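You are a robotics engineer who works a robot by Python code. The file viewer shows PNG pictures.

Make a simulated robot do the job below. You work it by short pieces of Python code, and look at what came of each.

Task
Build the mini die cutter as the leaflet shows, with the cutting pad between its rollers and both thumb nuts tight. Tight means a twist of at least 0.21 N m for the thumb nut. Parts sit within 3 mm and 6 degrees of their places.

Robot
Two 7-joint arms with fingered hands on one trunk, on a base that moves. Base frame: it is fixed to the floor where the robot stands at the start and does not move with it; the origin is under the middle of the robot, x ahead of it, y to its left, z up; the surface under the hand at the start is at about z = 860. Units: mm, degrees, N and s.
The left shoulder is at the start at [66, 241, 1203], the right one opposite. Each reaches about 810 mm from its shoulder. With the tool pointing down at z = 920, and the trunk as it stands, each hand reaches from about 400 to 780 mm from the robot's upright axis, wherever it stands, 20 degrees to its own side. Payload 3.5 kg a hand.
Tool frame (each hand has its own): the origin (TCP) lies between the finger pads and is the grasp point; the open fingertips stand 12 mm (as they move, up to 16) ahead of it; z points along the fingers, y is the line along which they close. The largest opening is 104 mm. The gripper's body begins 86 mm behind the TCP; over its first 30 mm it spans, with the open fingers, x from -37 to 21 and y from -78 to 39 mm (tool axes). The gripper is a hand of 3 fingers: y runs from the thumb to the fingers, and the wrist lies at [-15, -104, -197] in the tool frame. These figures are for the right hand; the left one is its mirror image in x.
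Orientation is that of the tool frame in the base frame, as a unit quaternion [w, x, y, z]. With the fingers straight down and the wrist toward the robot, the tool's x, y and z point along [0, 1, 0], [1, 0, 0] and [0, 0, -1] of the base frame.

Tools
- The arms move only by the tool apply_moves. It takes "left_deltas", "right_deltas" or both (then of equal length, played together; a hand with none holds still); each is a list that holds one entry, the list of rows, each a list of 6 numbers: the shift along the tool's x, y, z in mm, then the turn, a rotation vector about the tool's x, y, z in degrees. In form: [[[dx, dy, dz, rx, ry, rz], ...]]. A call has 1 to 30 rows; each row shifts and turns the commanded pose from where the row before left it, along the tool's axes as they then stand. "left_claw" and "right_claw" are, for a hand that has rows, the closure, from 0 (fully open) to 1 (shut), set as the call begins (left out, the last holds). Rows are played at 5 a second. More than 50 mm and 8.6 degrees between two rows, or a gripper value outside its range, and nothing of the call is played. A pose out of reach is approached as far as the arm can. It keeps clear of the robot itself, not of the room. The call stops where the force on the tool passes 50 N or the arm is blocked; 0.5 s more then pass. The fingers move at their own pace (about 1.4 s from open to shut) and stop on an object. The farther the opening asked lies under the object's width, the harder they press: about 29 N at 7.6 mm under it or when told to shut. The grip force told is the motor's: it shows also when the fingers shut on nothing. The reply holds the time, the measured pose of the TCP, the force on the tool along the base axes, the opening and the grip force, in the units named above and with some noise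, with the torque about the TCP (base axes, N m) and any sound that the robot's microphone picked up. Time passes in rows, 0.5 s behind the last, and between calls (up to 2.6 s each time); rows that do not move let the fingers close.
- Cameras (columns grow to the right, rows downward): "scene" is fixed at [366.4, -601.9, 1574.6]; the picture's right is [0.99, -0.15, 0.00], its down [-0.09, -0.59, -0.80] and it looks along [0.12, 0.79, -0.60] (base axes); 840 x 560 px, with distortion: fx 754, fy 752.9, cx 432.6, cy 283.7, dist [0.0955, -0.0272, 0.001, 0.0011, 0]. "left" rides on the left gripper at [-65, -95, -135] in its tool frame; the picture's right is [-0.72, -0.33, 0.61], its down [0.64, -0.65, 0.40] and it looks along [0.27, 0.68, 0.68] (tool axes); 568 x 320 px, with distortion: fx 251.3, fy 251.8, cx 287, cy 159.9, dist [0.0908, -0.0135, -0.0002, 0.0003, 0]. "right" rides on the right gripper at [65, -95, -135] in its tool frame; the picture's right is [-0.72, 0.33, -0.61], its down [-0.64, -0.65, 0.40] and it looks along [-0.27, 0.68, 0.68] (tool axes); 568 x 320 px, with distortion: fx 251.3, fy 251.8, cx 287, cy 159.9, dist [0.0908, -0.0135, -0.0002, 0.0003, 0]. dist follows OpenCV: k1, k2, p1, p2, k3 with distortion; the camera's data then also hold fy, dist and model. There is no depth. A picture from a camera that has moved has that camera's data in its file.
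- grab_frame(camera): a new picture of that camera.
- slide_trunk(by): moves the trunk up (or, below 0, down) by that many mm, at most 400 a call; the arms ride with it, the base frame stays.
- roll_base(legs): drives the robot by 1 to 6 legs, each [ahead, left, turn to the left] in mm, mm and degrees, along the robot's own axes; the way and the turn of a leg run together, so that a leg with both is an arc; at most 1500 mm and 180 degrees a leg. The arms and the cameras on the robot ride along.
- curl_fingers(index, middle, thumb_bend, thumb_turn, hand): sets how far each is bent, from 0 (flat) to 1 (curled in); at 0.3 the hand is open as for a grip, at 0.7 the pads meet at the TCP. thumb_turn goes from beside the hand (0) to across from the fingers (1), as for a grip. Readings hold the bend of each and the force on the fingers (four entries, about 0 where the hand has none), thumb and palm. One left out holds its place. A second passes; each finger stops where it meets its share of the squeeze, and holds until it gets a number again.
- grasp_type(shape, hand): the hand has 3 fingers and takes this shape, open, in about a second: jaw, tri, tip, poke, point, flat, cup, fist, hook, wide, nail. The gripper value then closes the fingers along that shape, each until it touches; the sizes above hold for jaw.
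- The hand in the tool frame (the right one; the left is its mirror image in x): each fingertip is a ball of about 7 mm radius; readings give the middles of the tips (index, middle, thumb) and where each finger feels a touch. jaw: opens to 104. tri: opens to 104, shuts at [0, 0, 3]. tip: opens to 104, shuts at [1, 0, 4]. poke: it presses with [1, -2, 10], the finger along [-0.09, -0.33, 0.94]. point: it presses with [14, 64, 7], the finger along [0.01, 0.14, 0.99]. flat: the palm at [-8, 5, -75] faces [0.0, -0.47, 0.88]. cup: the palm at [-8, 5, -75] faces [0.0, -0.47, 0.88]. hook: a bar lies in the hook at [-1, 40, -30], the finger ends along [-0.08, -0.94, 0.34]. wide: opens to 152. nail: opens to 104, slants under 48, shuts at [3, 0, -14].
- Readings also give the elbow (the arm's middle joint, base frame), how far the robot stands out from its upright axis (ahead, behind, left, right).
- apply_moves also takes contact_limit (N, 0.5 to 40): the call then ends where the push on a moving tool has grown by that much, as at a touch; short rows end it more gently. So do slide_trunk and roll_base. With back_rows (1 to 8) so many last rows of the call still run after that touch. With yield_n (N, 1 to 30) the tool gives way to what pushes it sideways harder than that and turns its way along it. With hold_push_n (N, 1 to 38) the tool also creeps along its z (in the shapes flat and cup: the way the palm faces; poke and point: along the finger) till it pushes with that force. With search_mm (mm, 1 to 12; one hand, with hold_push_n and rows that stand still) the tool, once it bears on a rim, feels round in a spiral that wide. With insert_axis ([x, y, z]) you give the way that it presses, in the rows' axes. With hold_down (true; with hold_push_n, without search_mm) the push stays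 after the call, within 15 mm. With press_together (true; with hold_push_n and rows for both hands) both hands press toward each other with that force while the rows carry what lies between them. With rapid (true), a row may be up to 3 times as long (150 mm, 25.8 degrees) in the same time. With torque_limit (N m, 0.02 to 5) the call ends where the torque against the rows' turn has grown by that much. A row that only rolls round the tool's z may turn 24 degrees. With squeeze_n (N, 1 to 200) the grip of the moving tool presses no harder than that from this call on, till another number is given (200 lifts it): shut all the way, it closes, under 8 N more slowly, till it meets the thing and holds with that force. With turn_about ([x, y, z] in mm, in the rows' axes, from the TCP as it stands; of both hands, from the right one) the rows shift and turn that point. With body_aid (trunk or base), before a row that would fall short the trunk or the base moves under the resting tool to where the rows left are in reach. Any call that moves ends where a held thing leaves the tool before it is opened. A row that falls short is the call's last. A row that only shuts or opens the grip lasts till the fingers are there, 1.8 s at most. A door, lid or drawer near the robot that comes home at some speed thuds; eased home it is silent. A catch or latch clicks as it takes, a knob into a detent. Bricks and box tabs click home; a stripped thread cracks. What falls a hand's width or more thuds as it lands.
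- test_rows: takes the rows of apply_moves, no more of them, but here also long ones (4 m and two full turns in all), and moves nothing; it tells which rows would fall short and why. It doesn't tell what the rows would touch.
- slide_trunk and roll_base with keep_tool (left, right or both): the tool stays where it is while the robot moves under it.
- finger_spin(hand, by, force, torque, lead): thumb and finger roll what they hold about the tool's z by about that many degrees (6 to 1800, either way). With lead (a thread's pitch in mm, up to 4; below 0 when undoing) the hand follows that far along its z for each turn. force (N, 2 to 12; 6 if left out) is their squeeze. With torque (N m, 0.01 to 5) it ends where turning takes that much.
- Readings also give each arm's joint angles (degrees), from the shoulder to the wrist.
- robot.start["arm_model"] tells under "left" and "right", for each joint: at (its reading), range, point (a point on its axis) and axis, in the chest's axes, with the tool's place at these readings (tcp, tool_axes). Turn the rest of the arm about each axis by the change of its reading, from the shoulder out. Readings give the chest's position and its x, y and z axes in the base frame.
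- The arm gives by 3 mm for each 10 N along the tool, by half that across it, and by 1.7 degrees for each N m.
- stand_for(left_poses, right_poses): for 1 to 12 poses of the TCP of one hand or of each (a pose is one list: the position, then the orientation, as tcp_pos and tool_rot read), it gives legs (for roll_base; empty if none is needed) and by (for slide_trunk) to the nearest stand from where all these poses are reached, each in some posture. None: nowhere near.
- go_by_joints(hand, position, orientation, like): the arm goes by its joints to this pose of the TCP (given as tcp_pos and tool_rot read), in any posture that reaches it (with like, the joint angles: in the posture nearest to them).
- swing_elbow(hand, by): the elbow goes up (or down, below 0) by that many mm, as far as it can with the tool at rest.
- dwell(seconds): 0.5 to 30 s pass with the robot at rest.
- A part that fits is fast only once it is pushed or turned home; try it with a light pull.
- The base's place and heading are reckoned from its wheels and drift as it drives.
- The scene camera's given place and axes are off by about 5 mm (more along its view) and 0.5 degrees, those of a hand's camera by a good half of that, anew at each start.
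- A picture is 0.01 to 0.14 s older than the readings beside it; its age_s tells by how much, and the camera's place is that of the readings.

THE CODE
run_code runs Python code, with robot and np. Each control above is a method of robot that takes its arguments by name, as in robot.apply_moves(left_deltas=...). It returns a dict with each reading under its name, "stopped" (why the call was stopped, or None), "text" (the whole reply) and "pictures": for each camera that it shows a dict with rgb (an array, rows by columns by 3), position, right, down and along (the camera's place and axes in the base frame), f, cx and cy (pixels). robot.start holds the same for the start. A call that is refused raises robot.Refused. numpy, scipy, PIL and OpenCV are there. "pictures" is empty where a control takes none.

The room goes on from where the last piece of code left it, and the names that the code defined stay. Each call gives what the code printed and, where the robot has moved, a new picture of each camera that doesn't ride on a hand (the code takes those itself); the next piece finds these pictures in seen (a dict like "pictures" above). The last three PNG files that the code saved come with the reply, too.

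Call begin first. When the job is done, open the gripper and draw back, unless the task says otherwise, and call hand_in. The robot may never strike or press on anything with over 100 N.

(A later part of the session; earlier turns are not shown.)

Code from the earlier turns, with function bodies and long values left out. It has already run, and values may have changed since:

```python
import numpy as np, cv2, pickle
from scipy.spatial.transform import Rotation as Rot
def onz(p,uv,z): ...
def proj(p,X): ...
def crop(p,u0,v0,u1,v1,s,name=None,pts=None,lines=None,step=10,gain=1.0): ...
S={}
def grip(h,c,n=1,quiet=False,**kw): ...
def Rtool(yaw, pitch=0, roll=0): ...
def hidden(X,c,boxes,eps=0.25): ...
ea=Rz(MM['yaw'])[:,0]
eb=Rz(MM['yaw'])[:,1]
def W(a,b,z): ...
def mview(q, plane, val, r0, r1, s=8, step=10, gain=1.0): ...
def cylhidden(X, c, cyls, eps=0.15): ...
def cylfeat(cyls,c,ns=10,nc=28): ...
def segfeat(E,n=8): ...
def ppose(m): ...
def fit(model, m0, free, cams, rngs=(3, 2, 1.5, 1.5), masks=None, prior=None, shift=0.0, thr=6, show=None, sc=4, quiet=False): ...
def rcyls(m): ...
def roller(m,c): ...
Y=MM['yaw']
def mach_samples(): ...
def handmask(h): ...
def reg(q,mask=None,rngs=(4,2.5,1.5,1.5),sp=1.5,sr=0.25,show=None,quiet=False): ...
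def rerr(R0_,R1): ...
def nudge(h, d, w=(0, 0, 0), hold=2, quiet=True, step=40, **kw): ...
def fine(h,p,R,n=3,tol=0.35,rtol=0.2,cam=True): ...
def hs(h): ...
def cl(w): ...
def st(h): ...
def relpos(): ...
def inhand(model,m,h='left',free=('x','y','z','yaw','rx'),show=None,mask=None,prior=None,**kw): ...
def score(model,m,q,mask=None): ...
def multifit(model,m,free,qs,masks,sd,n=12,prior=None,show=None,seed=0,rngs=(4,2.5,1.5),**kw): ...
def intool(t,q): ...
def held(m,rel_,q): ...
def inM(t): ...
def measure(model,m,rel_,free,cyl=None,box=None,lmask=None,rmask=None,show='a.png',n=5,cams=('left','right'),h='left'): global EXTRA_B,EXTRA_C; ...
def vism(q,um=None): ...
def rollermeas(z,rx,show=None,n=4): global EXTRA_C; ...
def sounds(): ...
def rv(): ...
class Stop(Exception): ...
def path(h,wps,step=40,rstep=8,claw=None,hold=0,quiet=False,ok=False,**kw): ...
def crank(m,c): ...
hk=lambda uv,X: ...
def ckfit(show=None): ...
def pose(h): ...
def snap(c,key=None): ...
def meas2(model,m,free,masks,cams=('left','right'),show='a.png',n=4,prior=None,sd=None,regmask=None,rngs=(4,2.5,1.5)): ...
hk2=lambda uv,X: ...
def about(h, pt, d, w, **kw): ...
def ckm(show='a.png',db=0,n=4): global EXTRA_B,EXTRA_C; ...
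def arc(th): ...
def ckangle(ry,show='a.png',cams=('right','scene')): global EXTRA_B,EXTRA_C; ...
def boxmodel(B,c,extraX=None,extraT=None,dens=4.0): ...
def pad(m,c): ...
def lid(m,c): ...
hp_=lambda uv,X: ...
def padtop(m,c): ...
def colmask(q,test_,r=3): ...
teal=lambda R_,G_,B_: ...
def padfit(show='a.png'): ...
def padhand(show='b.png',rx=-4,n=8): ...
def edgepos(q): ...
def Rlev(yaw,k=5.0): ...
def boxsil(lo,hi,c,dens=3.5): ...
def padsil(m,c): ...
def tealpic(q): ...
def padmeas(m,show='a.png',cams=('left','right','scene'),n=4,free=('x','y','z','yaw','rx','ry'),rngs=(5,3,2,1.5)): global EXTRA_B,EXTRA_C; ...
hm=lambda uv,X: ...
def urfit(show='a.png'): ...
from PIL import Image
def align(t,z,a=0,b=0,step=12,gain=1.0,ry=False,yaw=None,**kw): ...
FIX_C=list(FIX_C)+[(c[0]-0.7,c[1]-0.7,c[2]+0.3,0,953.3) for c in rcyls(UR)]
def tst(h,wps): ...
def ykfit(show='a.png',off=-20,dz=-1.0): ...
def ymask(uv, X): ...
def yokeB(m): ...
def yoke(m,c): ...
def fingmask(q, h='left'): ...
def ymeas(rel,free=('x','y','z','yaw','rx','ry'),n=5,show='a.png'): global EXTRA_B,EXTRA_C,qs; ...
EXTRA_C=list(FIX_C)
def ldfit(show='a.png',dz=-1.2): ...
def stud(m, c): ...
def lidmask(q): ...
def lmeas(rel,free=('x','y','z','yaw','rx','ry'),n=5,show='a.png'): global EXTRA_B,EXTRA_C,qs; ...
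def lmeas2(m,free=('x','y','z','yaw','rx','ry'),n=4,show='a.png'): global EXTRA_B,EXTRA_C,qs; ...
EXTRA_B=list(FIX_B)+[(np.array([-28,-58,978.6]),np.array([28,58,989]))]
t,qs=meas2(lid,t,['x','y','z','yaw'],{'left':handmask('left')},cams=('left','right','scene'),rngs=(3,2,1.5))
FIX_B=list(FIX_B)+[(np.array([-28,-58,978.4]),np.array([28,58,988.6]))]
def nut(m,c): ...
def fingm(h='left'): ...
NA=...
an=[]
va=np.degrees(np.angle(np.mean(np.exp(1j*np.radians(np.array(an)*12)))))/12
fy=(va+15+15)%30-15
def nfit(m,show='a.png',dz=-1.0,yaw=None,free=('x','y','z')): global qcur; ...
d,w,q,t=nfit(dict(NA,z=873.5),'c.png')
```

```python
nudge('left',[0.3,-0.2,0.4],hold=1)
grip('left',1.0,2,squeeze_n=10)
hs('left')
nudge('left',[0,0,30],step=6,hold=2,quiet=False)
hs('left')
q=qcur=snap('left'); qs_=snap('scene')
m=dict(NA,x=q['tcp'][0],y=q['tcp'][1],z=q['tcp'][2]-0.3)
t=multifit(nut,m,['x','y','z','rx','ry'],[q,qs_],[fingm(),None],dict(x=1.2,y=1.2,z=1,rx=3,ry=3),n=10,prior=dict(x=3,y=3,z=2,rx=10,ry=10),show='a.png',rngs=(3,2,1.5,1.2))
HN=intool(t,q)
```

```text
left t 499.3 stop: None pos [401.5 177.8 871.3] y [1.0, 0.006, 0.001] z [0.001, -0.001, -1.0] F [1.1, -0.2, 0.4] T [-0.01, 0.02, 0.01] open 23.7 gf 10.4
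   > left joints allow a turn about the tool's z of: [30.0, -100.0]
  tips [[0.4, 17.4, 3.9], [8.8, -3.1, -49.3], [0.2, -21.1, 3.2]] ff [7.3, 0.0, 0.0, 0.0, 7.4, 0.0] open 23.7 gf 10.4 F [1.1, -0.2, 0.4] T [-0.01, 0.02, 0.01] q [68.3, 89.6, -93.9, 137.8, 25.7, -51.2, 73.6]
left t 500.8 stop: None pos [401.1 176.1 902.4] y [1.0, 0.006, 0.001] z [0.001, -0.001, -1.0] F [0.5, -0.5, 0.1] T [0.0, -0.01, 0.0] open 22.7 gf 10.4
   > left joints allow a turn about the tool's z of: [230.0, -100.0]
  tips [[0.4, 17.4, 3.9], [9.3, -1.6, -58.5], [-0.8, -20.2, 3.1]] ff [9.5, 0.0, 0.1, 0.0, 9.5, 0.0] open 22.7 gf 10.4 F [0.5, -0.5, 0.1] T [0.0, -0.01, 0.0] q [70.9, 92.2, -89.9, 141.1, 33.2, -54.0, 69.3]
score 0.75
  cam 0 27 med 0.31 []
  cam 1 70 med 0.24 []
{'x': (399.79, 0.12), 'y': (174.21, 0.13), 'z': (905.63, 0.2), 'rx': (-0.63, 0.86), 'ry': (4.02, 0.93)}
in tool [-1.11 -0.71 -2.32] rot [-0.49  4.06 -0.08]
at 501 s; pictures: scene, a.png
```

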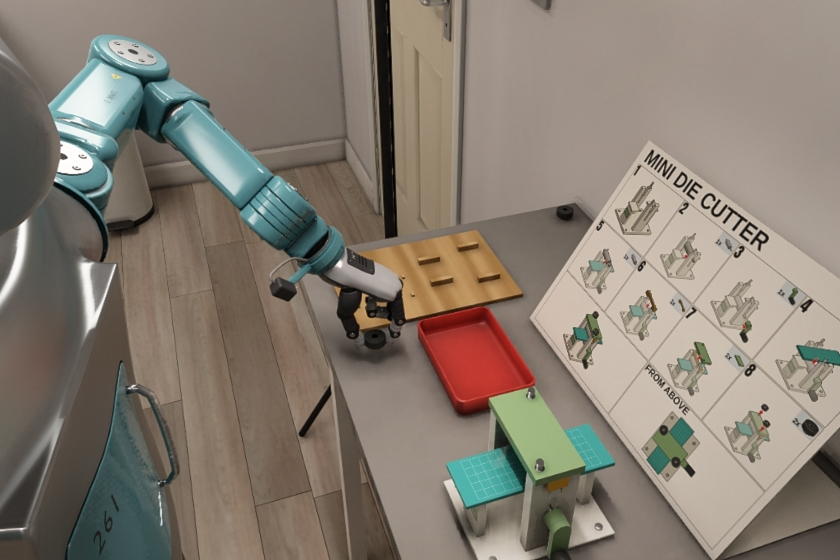

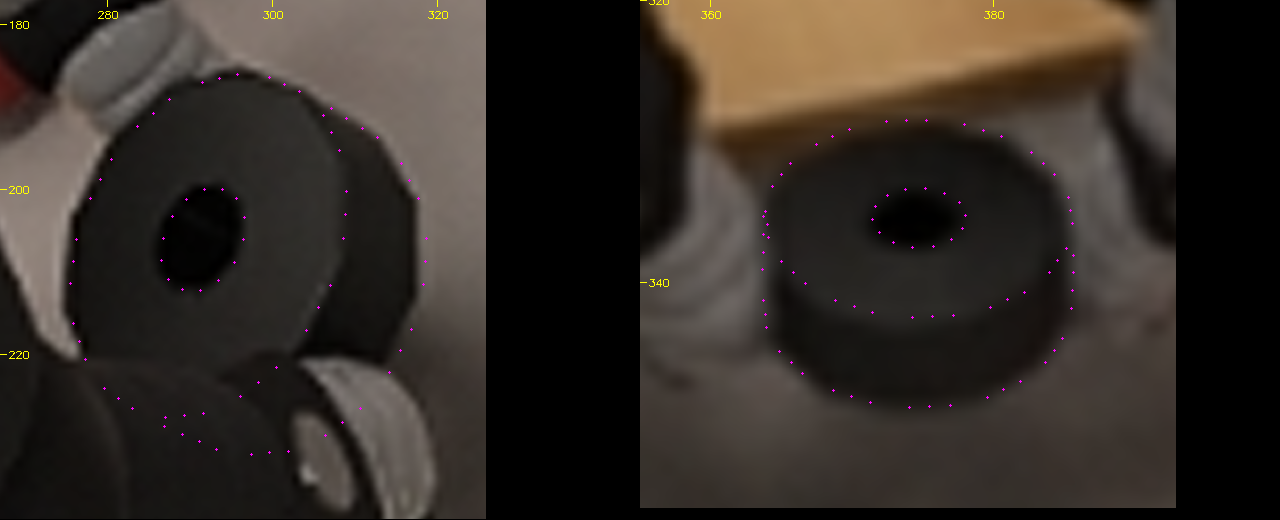

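```python
SA=(-17.0,-45.3)
p0,Rn=pose('left')
wps=[(p0+[10,0,130],Rn),(W(-30,0,1050),Rtool(Y,0)),(W(SA[0],SA[1],1030),Rtool(Y,0))]
if tst('left',wps):
    path('left',wps,step=30,rstep=6,hold=2)
hs('left')
ql=snap('left'); qr=snap('right'); qs_=snap('scene')
uv=proj(qr,np.array([W(SA[0],SA[1],1015)]))[0]; print(uv)
crop(qr,int(uv[0])-40,int(uv[1])-35,int(uv[0])+40,int(uv[1])+35,12,'a.png',gain=1.6)
uv=proj(qs_,np.array([W(SA[0],SA[1],1015)]))[0]
crop(qs_,int(uv[0])-40,int(uv[1])-35,int(uv[0])+40,int(uv[1])+35,12,'b.png',gain=1.6)
Image.fromarray(ql['rgb']).resize((1136,640),Image.BICUBIC).save('c.png')
```

```text
every row is in reach
left fingertips at the last pose, as now bent (base frame): [[554.0, -134.0, 1026.0], [534.0, -129.0, 1088.0], [518.0, -141.0, 1027.0]]
left t 504.8 stop: None pos [ 537.8 -136.5 1031. ] y [0.982, 0.191, -0.002] z [-0.001, -0.002, -1.0] F [-0.2, 1.0, -0.9] T [0.0, 0.0, 0.02] open 22.6 gf 10.2
   > left joints allow a turn about the tool's z of: [170.0, -110.0]
  tips [[0.4, 17.4, 3.9], [9.3, -1.6, -58.5], [-0.4, -20.4, 2.6]] ff [9.3, 0.0, 0.0, 0.0, 9.4, 0.1] open 22.6 gf 10.2 F [-0.2, 1.0, -0.9] T [0.0, 0.0, 0.02] q [99.2, 15.9, -86.6, 103.7, 55.8, -98.0, 95.3]
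[212.5   57.69]
at 505 s; pictures: scene, a.png, b.png, c.png
```

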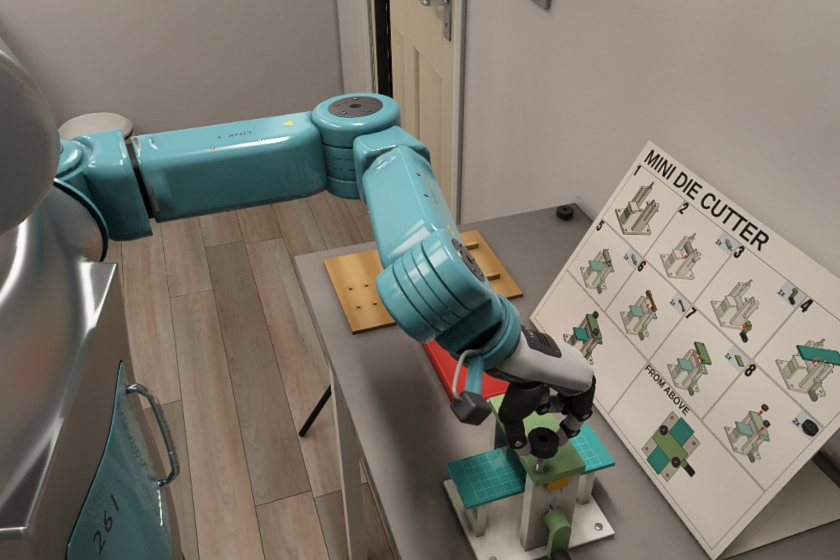

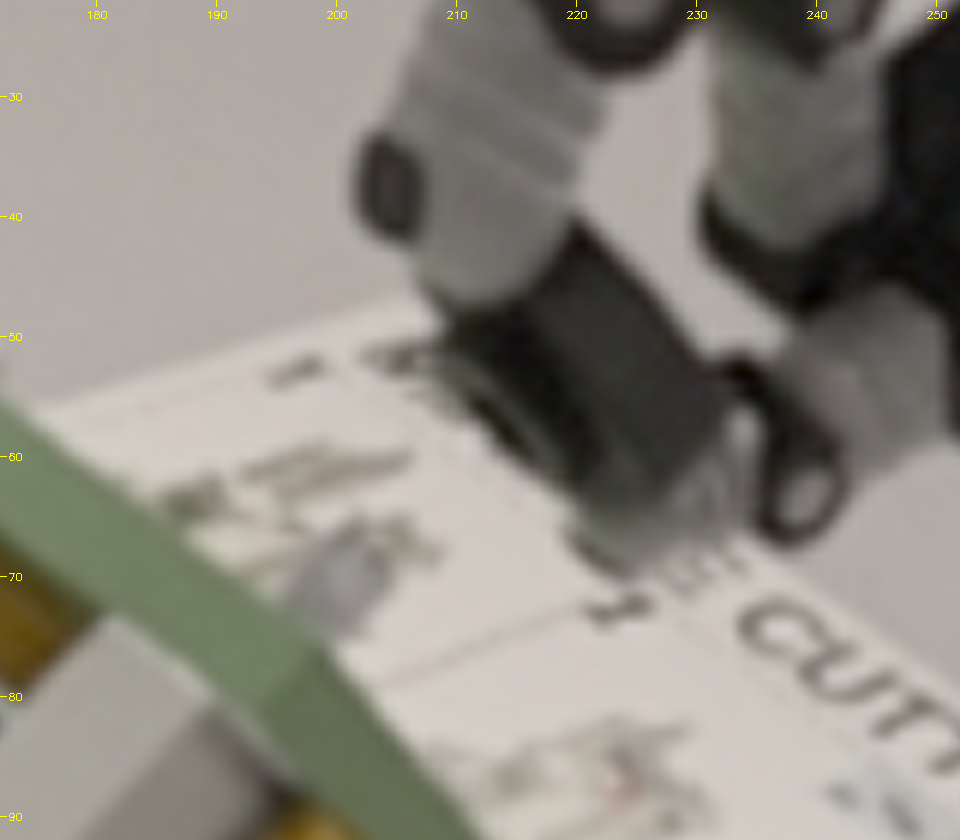

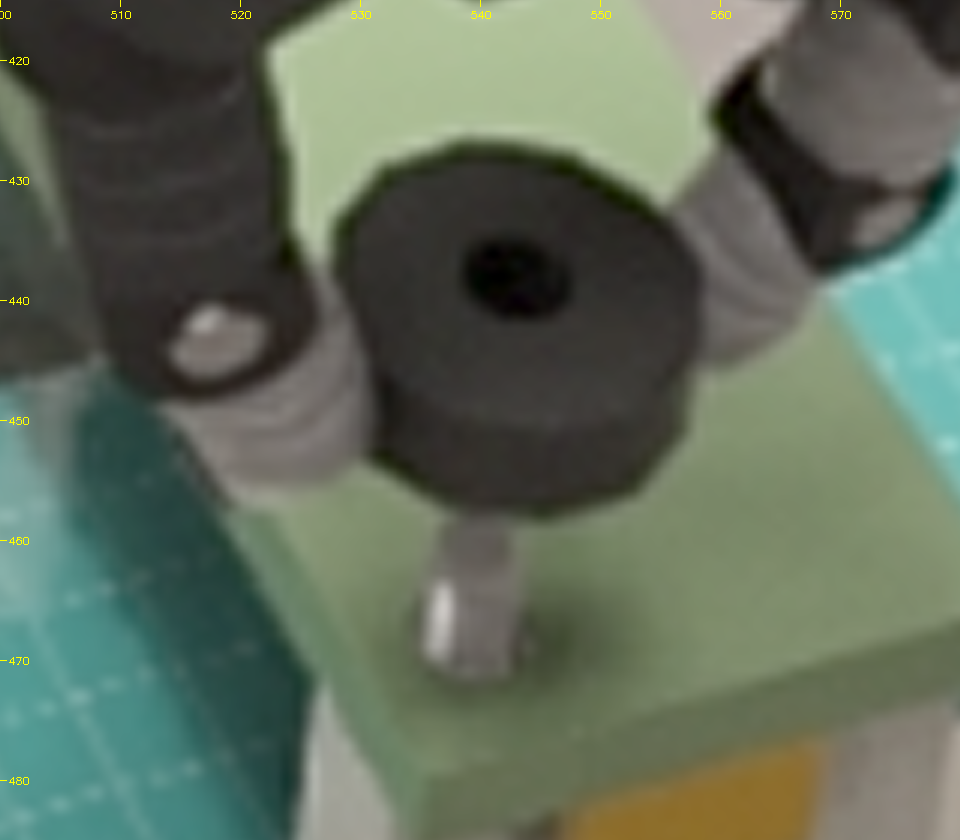

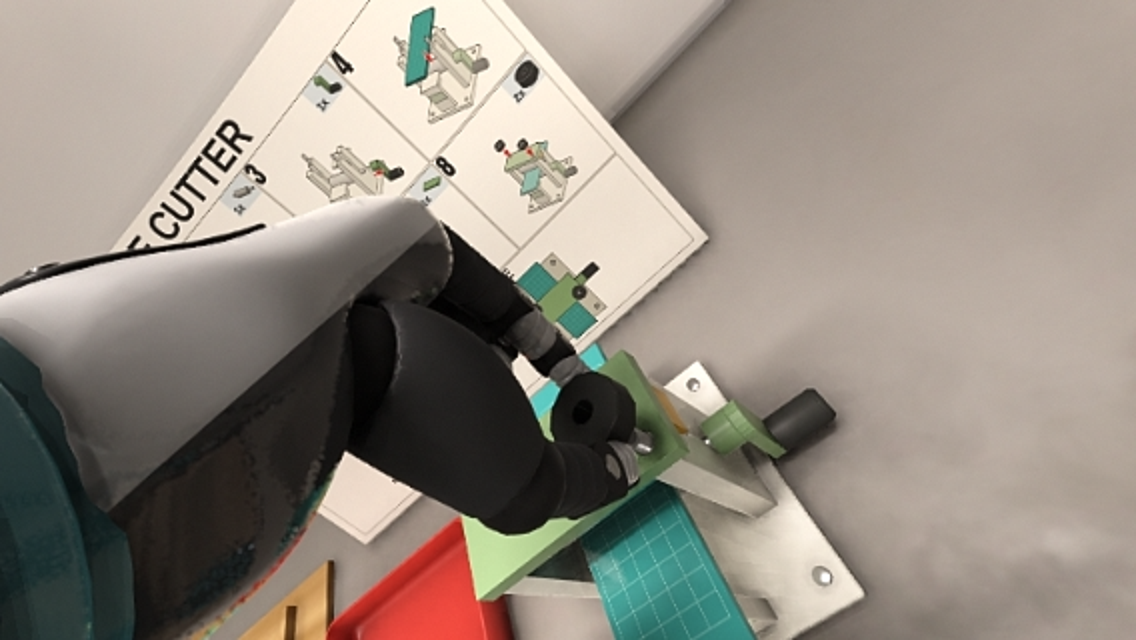

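```python
def tipmask(q):
    p,R=qs[0]['tcp'],qs[0]['R']; tips=np.array(S['left_fingertips']); yi=max(tips[0][1]-5,14.9); yt=min(tips[2][1]+6,-14.9)
    def f(uv,X):
        L=(X-p)@R; c=(q['position']-p)@R
        B=[(np.array(l,float),np.array(hh,float)) for l,hh in [((-8.5,yi,-8),(8.5,yi+22,12)),((-10,yi+8,-80),(10,yi+45,-5)),((-9.5,yt-18,-12),(9.5,yt,11.5)),((-12,yt-30,-40),(12,yt-3,-10)),((-18,yt-40,-100),(18,yt,-35))]]
        return ~hidden(L,c,B)
    return f
def nmeas(rel,free=('x','y','z','rx','ry'),n=6,show='a.png',m=None,cams=(0,1,2),sd=None):
    global EXTRA_B,EXTRA_C,qs
    ql=snap('left'); m=held(NA,rel,ql) if m is None else m; o=inM(m)
    EXTRA_C=list(FIX_C); EXTRA_B=list(FIX_B)+[(o+[-40,-16,-16],o+[40,16,60])]
    qs=[reg(ql,handmask('left')),reg(snap('right'),handmask('right')),reg(snap('scene'),None)]
    ms=[vism(q_,tipmask(q_)) for q_ in qs]
    t=multifit(nut,m,list(free),[qs[i] for i in cams],[ms[i] for i in cams],sd or dict(x=.8,y=.8,z=.8,yaw=8,rx=2,ry=2,H=.3,R=.2),n=n,prior=dict(x=2,y=2,z=2,yaw=20,rx=5,ry=5,H=1,R=.5),show=show,rngs=(3,2,1.5,1.2)); inM(t); intool(t,qs[0]); return t
HN=(np.array([-0.8,-0.7,-1.5]),ql['R'].T@Rot.from_euler('z',Y,degrees=True).as_matrix())
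t=nmeas(HN,free=('x','y','z','yaw','rx','ry','H','R'),n=10)
```

```text
in frame: a -17.28 b -45.66 z 1030.98 yaw -0.00 rx 0.00 ry 0.00
reg n 100 med 0.08 [ 0.04 -0.55 -0.64 -0.04  0.01  0.01] shift at machine (a,b,z) [ 0.06 -0.62  0.67]
reg n 180 med 0.24 [ 0.75 -0.53  0.11  0.16  0.14 -0.05] shift at machine (a,b,z) [ 0.1  -0.18 -0.1 ]
reg n 133 med 0.17 [0.03 0.17 0.08 0.01 0.01 0.05] shift at machine (a,b,z) [-0.05 -0.04 -0.21]
score 0.66
  cam 0 29 med 0.2 []
  cam 1 29 med 0.47 []
  cam 2 44 med 0.24 []
{'x': (537.73, 0.11), 'y': (-140.17, 0.14), 'z': (1032.28, 0.19), 'yaw': (12.93, 2.05), 'rx': (-0.44, 0.69), 'ry': (0.47, 0.84), 'H': (10.66, 0.23), 'R': (15.06, 0.13)}
in frame: a -16.71 b -46.06 z 1032.28 yaw 1.82 rx -0.44 ry 0.47
in tool [-1.21 -0.13 -2.8 ] rot [-0.29  0.2   1.93]
at 505 s; pictures: a.png
```

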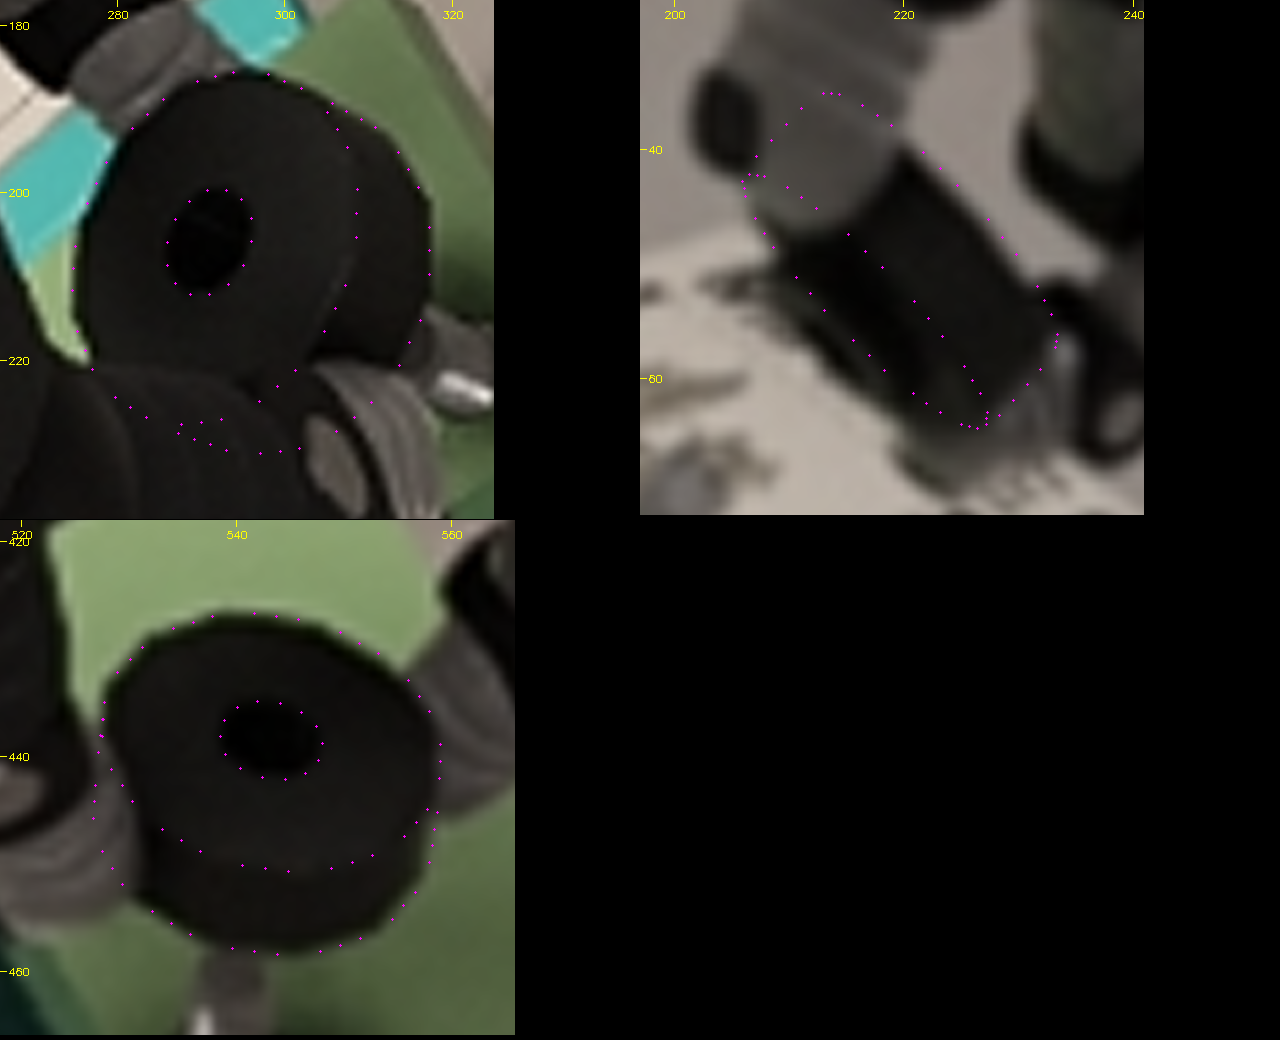

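```python
NA.update(H=10.7,R=15.05); HN=intool(t,qs[0]); HN=(np.array([-1.0,-0.4,-2.3]),HN[1])
align(t,1017,a=SA[0],b=SA[1],gain=0,step=4,contact_limit=2,quiet=False)
t=nmeas(HN)
```

```text
in tool [-1.21 -0.13 -2.8 ] rot [-0.29  0.2   1.93]
align d [ -0.43   0.69 -15.28] w [ 0.  0. -0.]
left t 506.2 stop: None pos [ 536.7 -136.8 1016.1] y [0.982, 0.191, -0.002] z [-0.001, -0.002, -1.0] F [-0.1, -0.9, -0.5] T [0.01, -0.03, -0.03] open 22.6 gf 9.6
   > left joints allow a turn about the tool's z of: [170.0, -110.0]
in frame: a -17.23 b -44.50 z 1017.23 yaw 1.85 rx -0.38 ry 0.30
reg n 97 med 0.08 [ 1.41 -0.78 -1.32 -0.02 -0.05  0.03] shift at machine (a,b,z) [-0.85 -2.08  0.24]
reg n 176 med 0.24 [ 1.11 -0.7  -0.02  0.17  0.17  0.  ] shift at machine (a,b,z) [-0.05 -0.33 -0.09]
reg n 133 med 0.17 [0.03 0.18 0.16 0.01 0.01 0.04] shift at machine (a,b,z) [-0.01  0.   -0.26]
score 0.59
  cam 0 32 med 0.26 []
  cam 1 28 med 0.39 []
  cam 2 37 med 0.28 []
{'x': (536.87, 0.11), 'y': (-140.27, 0.11), 'z': (1017.25, 0.12), 'rx': (-0.02, 0.64), 'ry': (0.74, 0.6)}
in frame: a -17.57 b -45.99 z 1017.25 yaw 1.85 rx -0.02 ry 0.74
in tool [-2.49 -0.74 -2.32] rot [0.07 0.64 1.93]
at 506 s; pictures: scene, a.png
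```

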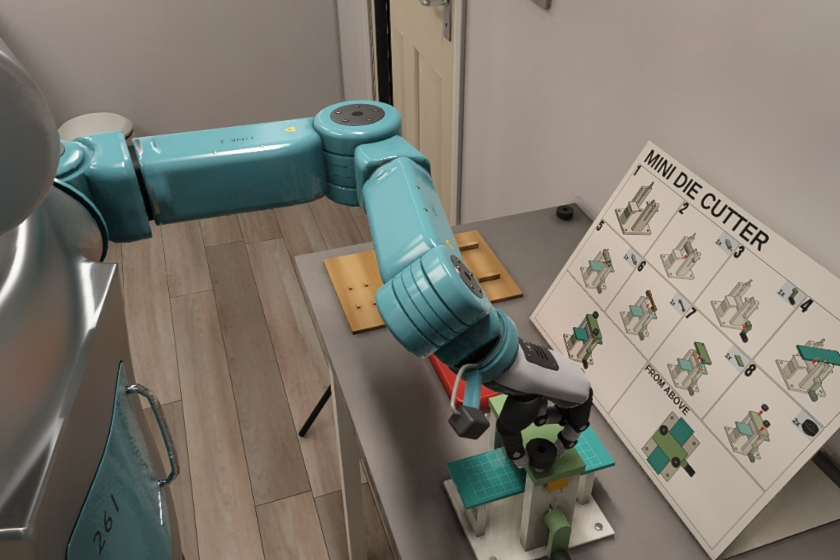

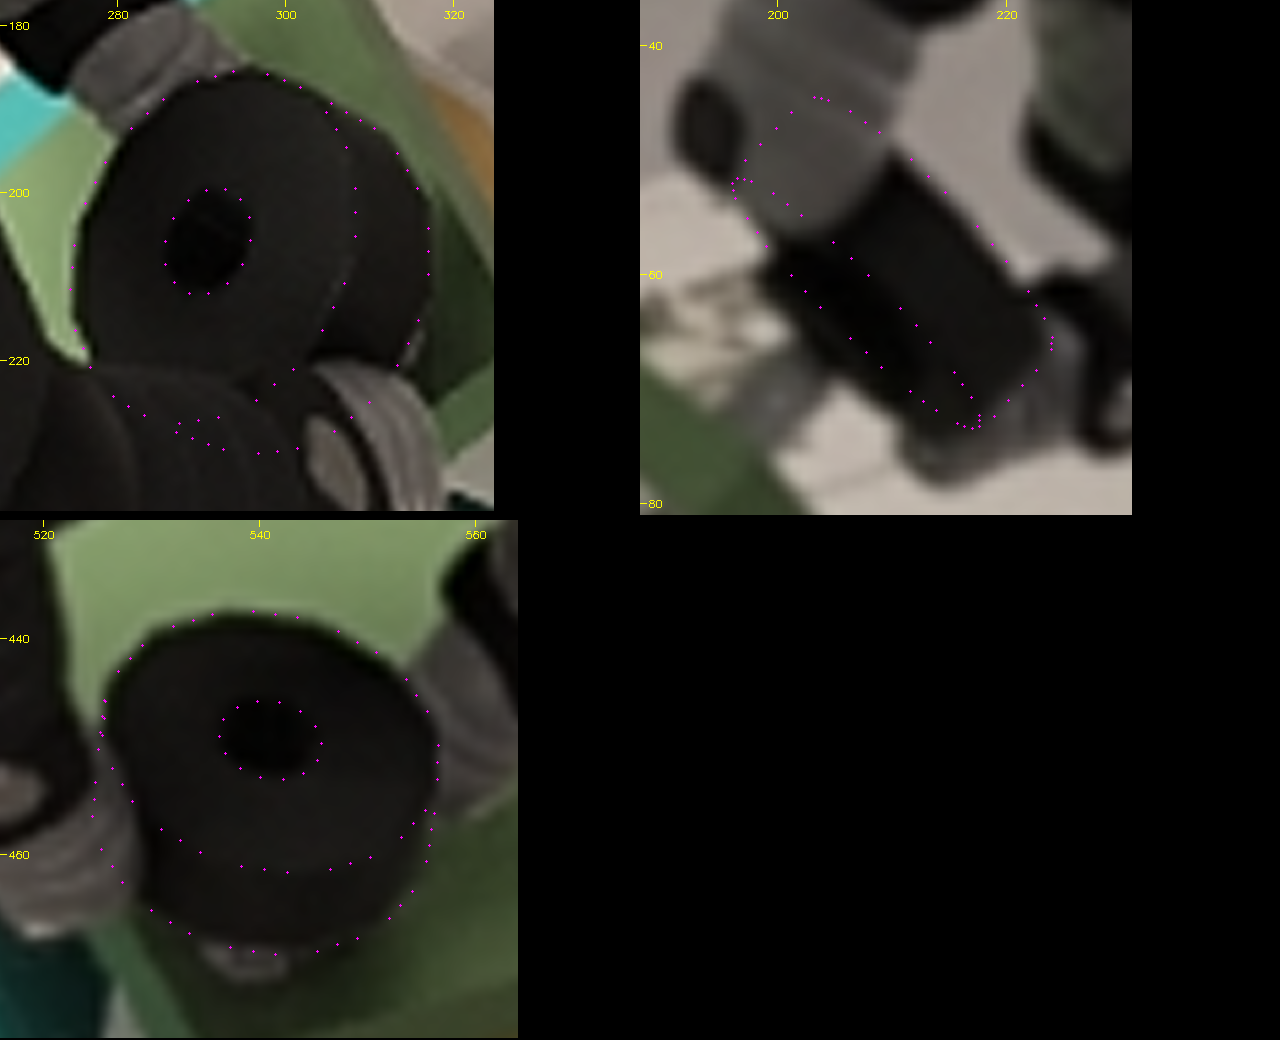

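```python
nudge('left',0.55*ea+0.7*eb,hold=2)
t=nmeas(HN,m=dict(t))
nudge('left',[0,0,-8],step=0.7,contact_limit=1.8,quiet=False)
hs('left')
t=nmeas(HN,show='b.png')
```

```text
in frame: a -17.57 b -45.99 z 1017.25 yaw 1.85 rx -0.02 ry 0.74
reg n 98 med 0.09 [ 0.84 -0.29  0.02 -0.03 -0.07  0.04] shift at machine (a,b,z) [-0.08 -1.09 -0.58]
reg n 175 med 0.25 [ 0.73 -0.65 -0.09  0.18  0.11 -0.02] shift at machine (a,b,z) [ 0.05 -0.31 -0.15]
reg n 134 med 0.18 [0.   0.17 0.13 0.01 0.01 0.03] shift at machine (a,b,z) [-0.03 -0.   -0.22]
score 0.56
  cam 0 29 med 0.25 []
  cam 1 27 med 0.34 []
  cam 2 34 med 0.3 []
{'x': (537.21, 0.12), 'y': (-139.1, 0.11), 'z': (1017.1, 0.13), 'rx': (-0.38, 0.64), 'ry': (0.71, 0.64)}
in frame: a -17.02 b -44.91 z 1017.10 yaw 1.85 rx -0.38 ry 0.71
in tool [-1.39  0.14 -1.23] rot [-0.3   0.56  1.92]
left t 508.4 stop: stopped in row 5 (left hand): the force on the tool changed by as much as was asked; the commanded pose now lies on the row's line, as far along as the tool got pos [ 536.1 -136.8 1013.7] y [0.982, 0.191, -0.002] z [-0.001, -0.002, -1.0] F [-0.4, 0.1, 1.1] T [-0.01, -0.01, -0.01] open 22.7 gf 9.7
   > left joints allow a turn about the tool's z of: [170.0, -110.0]
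   > stopped in row 5 (left hand): the force on the tool changed by as much as was asked; the commanded pose now lies on the row's line, as far along as the tool got
  tips [[0.4, 17.4, 3.9], [9.3, -1.6, -58.5], [-0.9, -20.1, 3.2]] ff [9.4, 0.1, 0.0, 0.0, 9.4, 0.1] open 22.7 gf 9.7 F [-0.4, 0.1, 1.1] T [-0.01, -0.01, -0.01] q [97.4, 16.2, -87.7, 104.4, 53.8, -97.2, 96.2]
in frame: a -17.83 b -45.55 z 1015.13 yaw 1.81 rx -0.50 ry 0.35
reg n 98 med 0.09 [ 0.19 -0.09 -0.85  0.02 -0.01  0.  ] shift at machine (a,b,z) [-0.68 -0.4   0.46]
reg n 177 med 0.25 [ 0.82 -0.66 -0.03  0.18  0.14 -0.03] shift at machine (a,b,z) [ 0.04 -0.27 -0.13]
reg n 133 med 0.18 [0.03 0.18 0.16 0.01 0.01 0.03] shift at machine (a,b,z) [-0.01  0.   -0.26]
score 0.59
  cam 0 28 med 0.29 []
  cam 1 26 med 0.36 []
  cam 2 37 med 0.26 []
{'x': (536.36, 0.11), 'y': (-139.71, 0.12), 'z': (1015.37, 0.14), 'rx': (-0.1, 0.71), 'ry': (0.41, 0.68)}
in frame: a -17.97 b -45.34 z 1015.37 yaw 1.81 rx -0.10 ry 0.41
in tool [-0.8  -0.54 -2.54] rot [0.11 0.26 1.93]
at 508 s; pictures: scene, a.png, b.png
```

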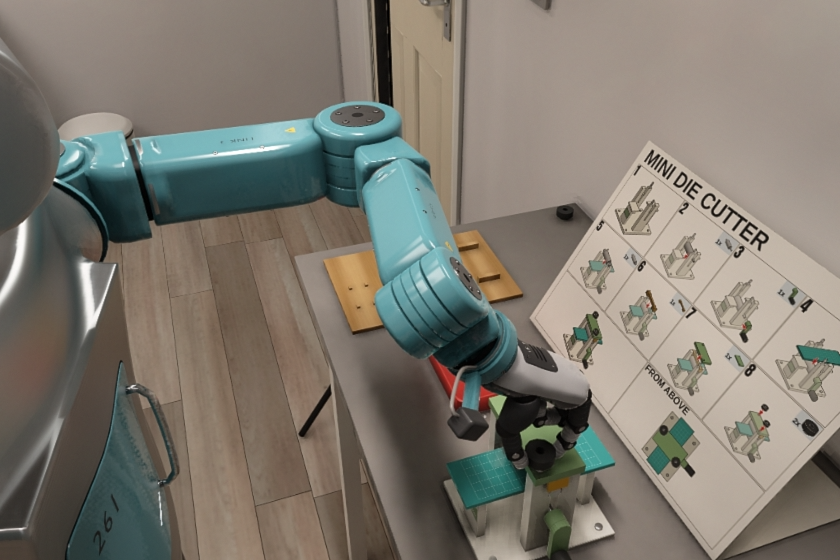

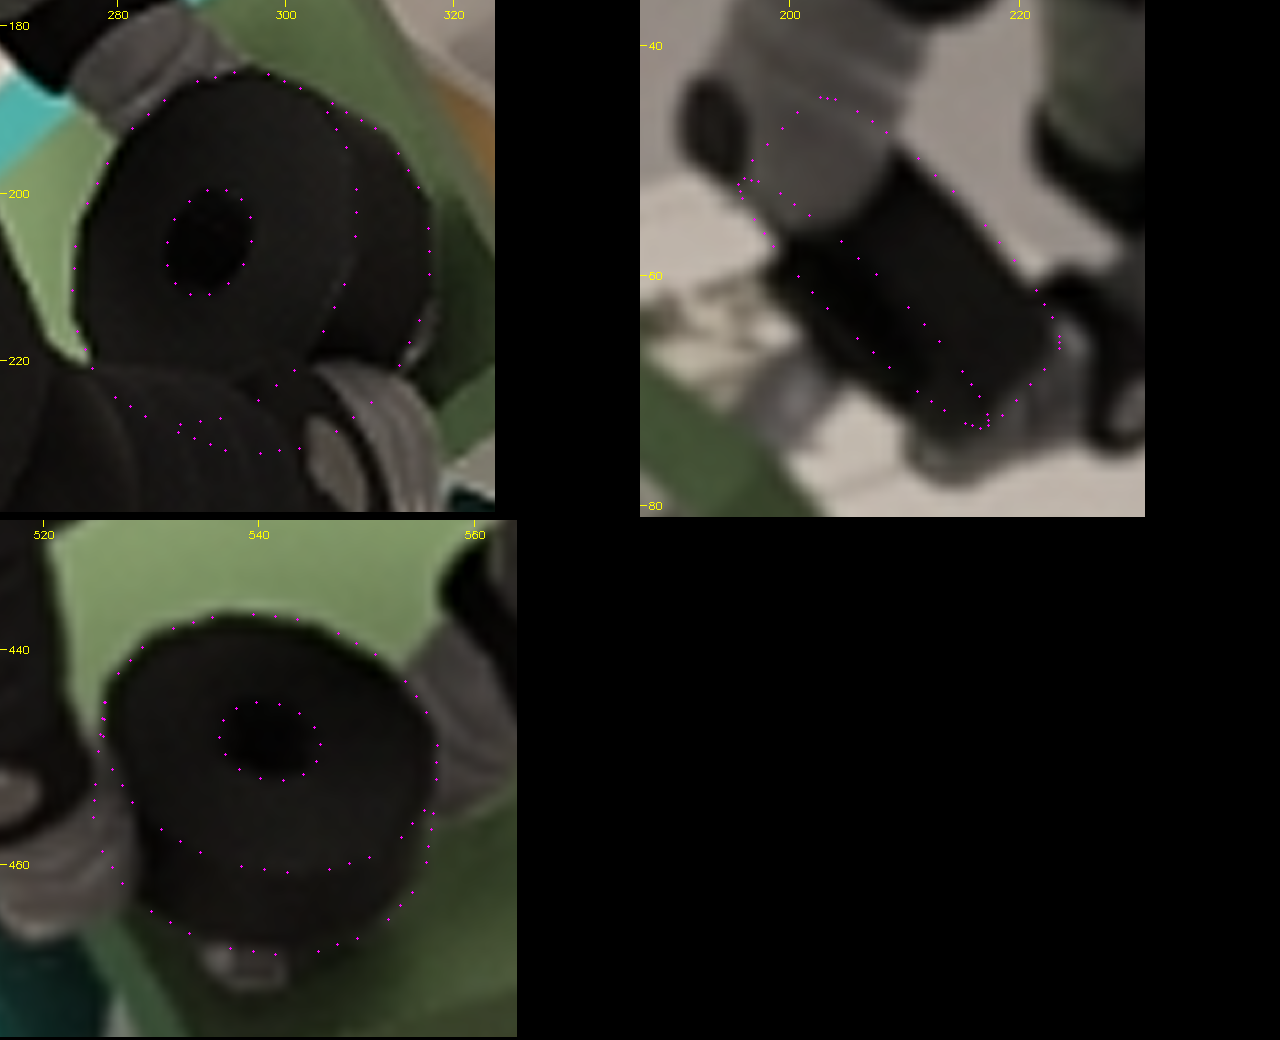

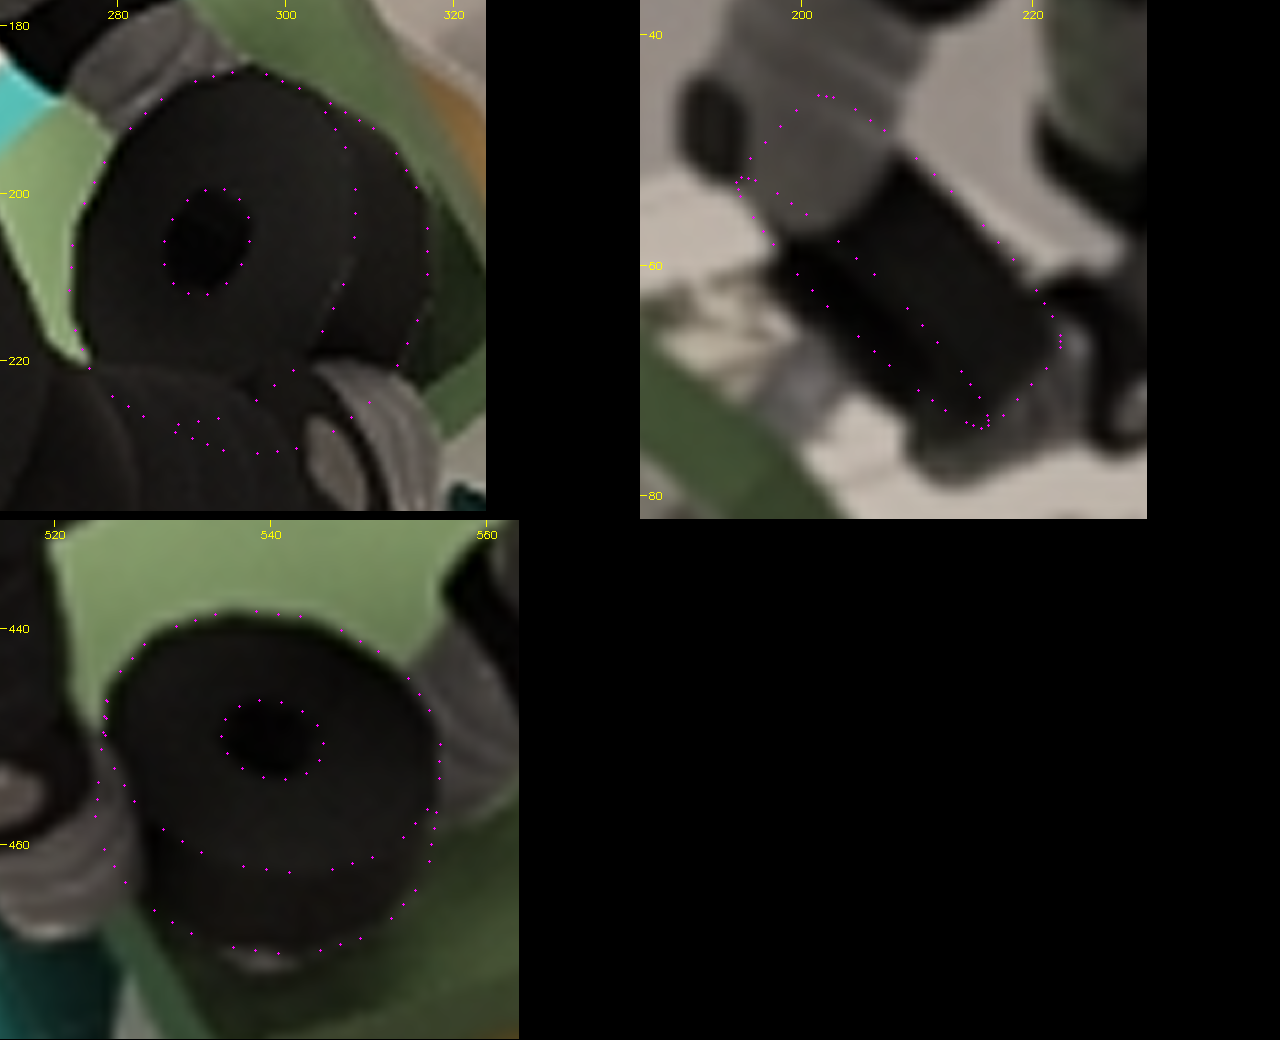

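```python
nudge('left',0.9*ea+[0,0,0.3],hold=2,quiet=False)
t=nmeas(HN,m=dict(t))
nudge('left',[0,0,-5],step=0.6,contact_limit=2.2,quiet=False)
hs('left')
t=nmeas(HN,show='b.png')
```

```text
left t 509.1 stop: None pos [ 538.7 -137.1 1013. ] y [0.982, 0.191, -0.002] z [-0.001, -0.002, -1.0] F [0.0, 0.2, -0.6] T [-0.04, -0.01, 0.0] open 22.6 gf 10.1
   > left joints allow a turn about the tool's z of: [170.0, -110.0]
in frame: a -17.97 b -45.34 z 1015.37 yaw 1.81 rx -0.10 ry 0.41
reg n 97 med 0.09 [ 1.3  -0.05 -0.61 -0.   -0.07  0.02] shift at machine (a,b,z) [-0.9  -1.36 -0.53]
reg n 176 med 0.24 [ 1.07 -0.74  0.04  0.2   0.17 -0.02] shift at machine (a,b,z) [ 0.04 -0.3  -0.11]
reg n 135 med 0.18 [-0.02  0.18  0.14  0.01  0.01  0.03] shift at machine (a,b,z) [-0.02  0.   -0.24]
score 0.54
  cam 0 30 med 0.23 []
  cam 1 23 med 0.3 []
  cam 2 31 med 0.27 []
{'x': (537.44, 0.12), 'y': (-139.19, 0.11), 'z': (1015.24, 0.14), 'rx': (-0.74, 0.59), 'ry': (0.82, 0.68)}
in frame: a -16.80 b -45.04 z 1015.24 yaw 1.81 rx -0.74 ry 0.82
in tool [-1.79 -0.87 -1.6 ] rot [-0.64  0.67  1.91]
left t 511.5 stop: None pos [ 538.4 -134.5 1007.6] y [0.982, 0.191, -0.002] z [-0.001, -0.002, -1.0] F [0.3, 0.0, 0.4] T [-0.02, -0.05, -0.01] open 22.8 gf 10.5
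   > left joints allow a turn about the tool's z of: [170.0, -110.0]
  tips [[0.2, 17.5, 3.6], [8.1, -1.6, -59.4], [-0.9, -20.1, 3.2]] ff [9.3, 0.1, 0.0, 0.0, 9.0, 0.0] open 22.8 gf 10.5 F [0.3, 0.0, 0.4] T [-0.02, -0.05, -0.01] q [96.8, 16.4, -88.1, 104.3, 53.2, -96.8, 96.2]
in frame: a -17.73 b -43.96 z 1010.75 yaw 1.82 rx -0.40 ry 0.28
reg n 96 med 0.08 [ 0.53 -1.01  0.11 -0.01 -0.03  0.03] shift at machine (a,b,z) [ 0.53 -1.13 -0.09]
reg n 175 med 0.25 [ 1.06 -0.69 -0.11  0.18  0.15 -0.01] shift at machine (a,b,z) [-0.07 -0.39 -0.06]
reg n 135 med 0.18 [0.02 0.16 0.07 0.01 0.01 0.04] shift at machine (a,b,z) [-0.06 -0.04 -0.19]
score 0.54
  cam 0 29 med 0.3 []
  cam 1 28 med 0.27 []
  cam 2 27 med 0.56 []
{'x': (537.55, 0.13), 'y': (-138.55, 0.1), 'z': (1010.26, 0.13), 'rx': (-0.71, 0.55), 'ry': (-0.56, 0.68)}
in frame: a -16.57 b -44.43 z 1010.26 yaw 1.82 rx -0.71 ry -0.56
in tool [-1.47  0.76 -1.81] rot [-0.59 -0.64  1.93]
at 512 s; pictures: scene, a.png, b.png
```

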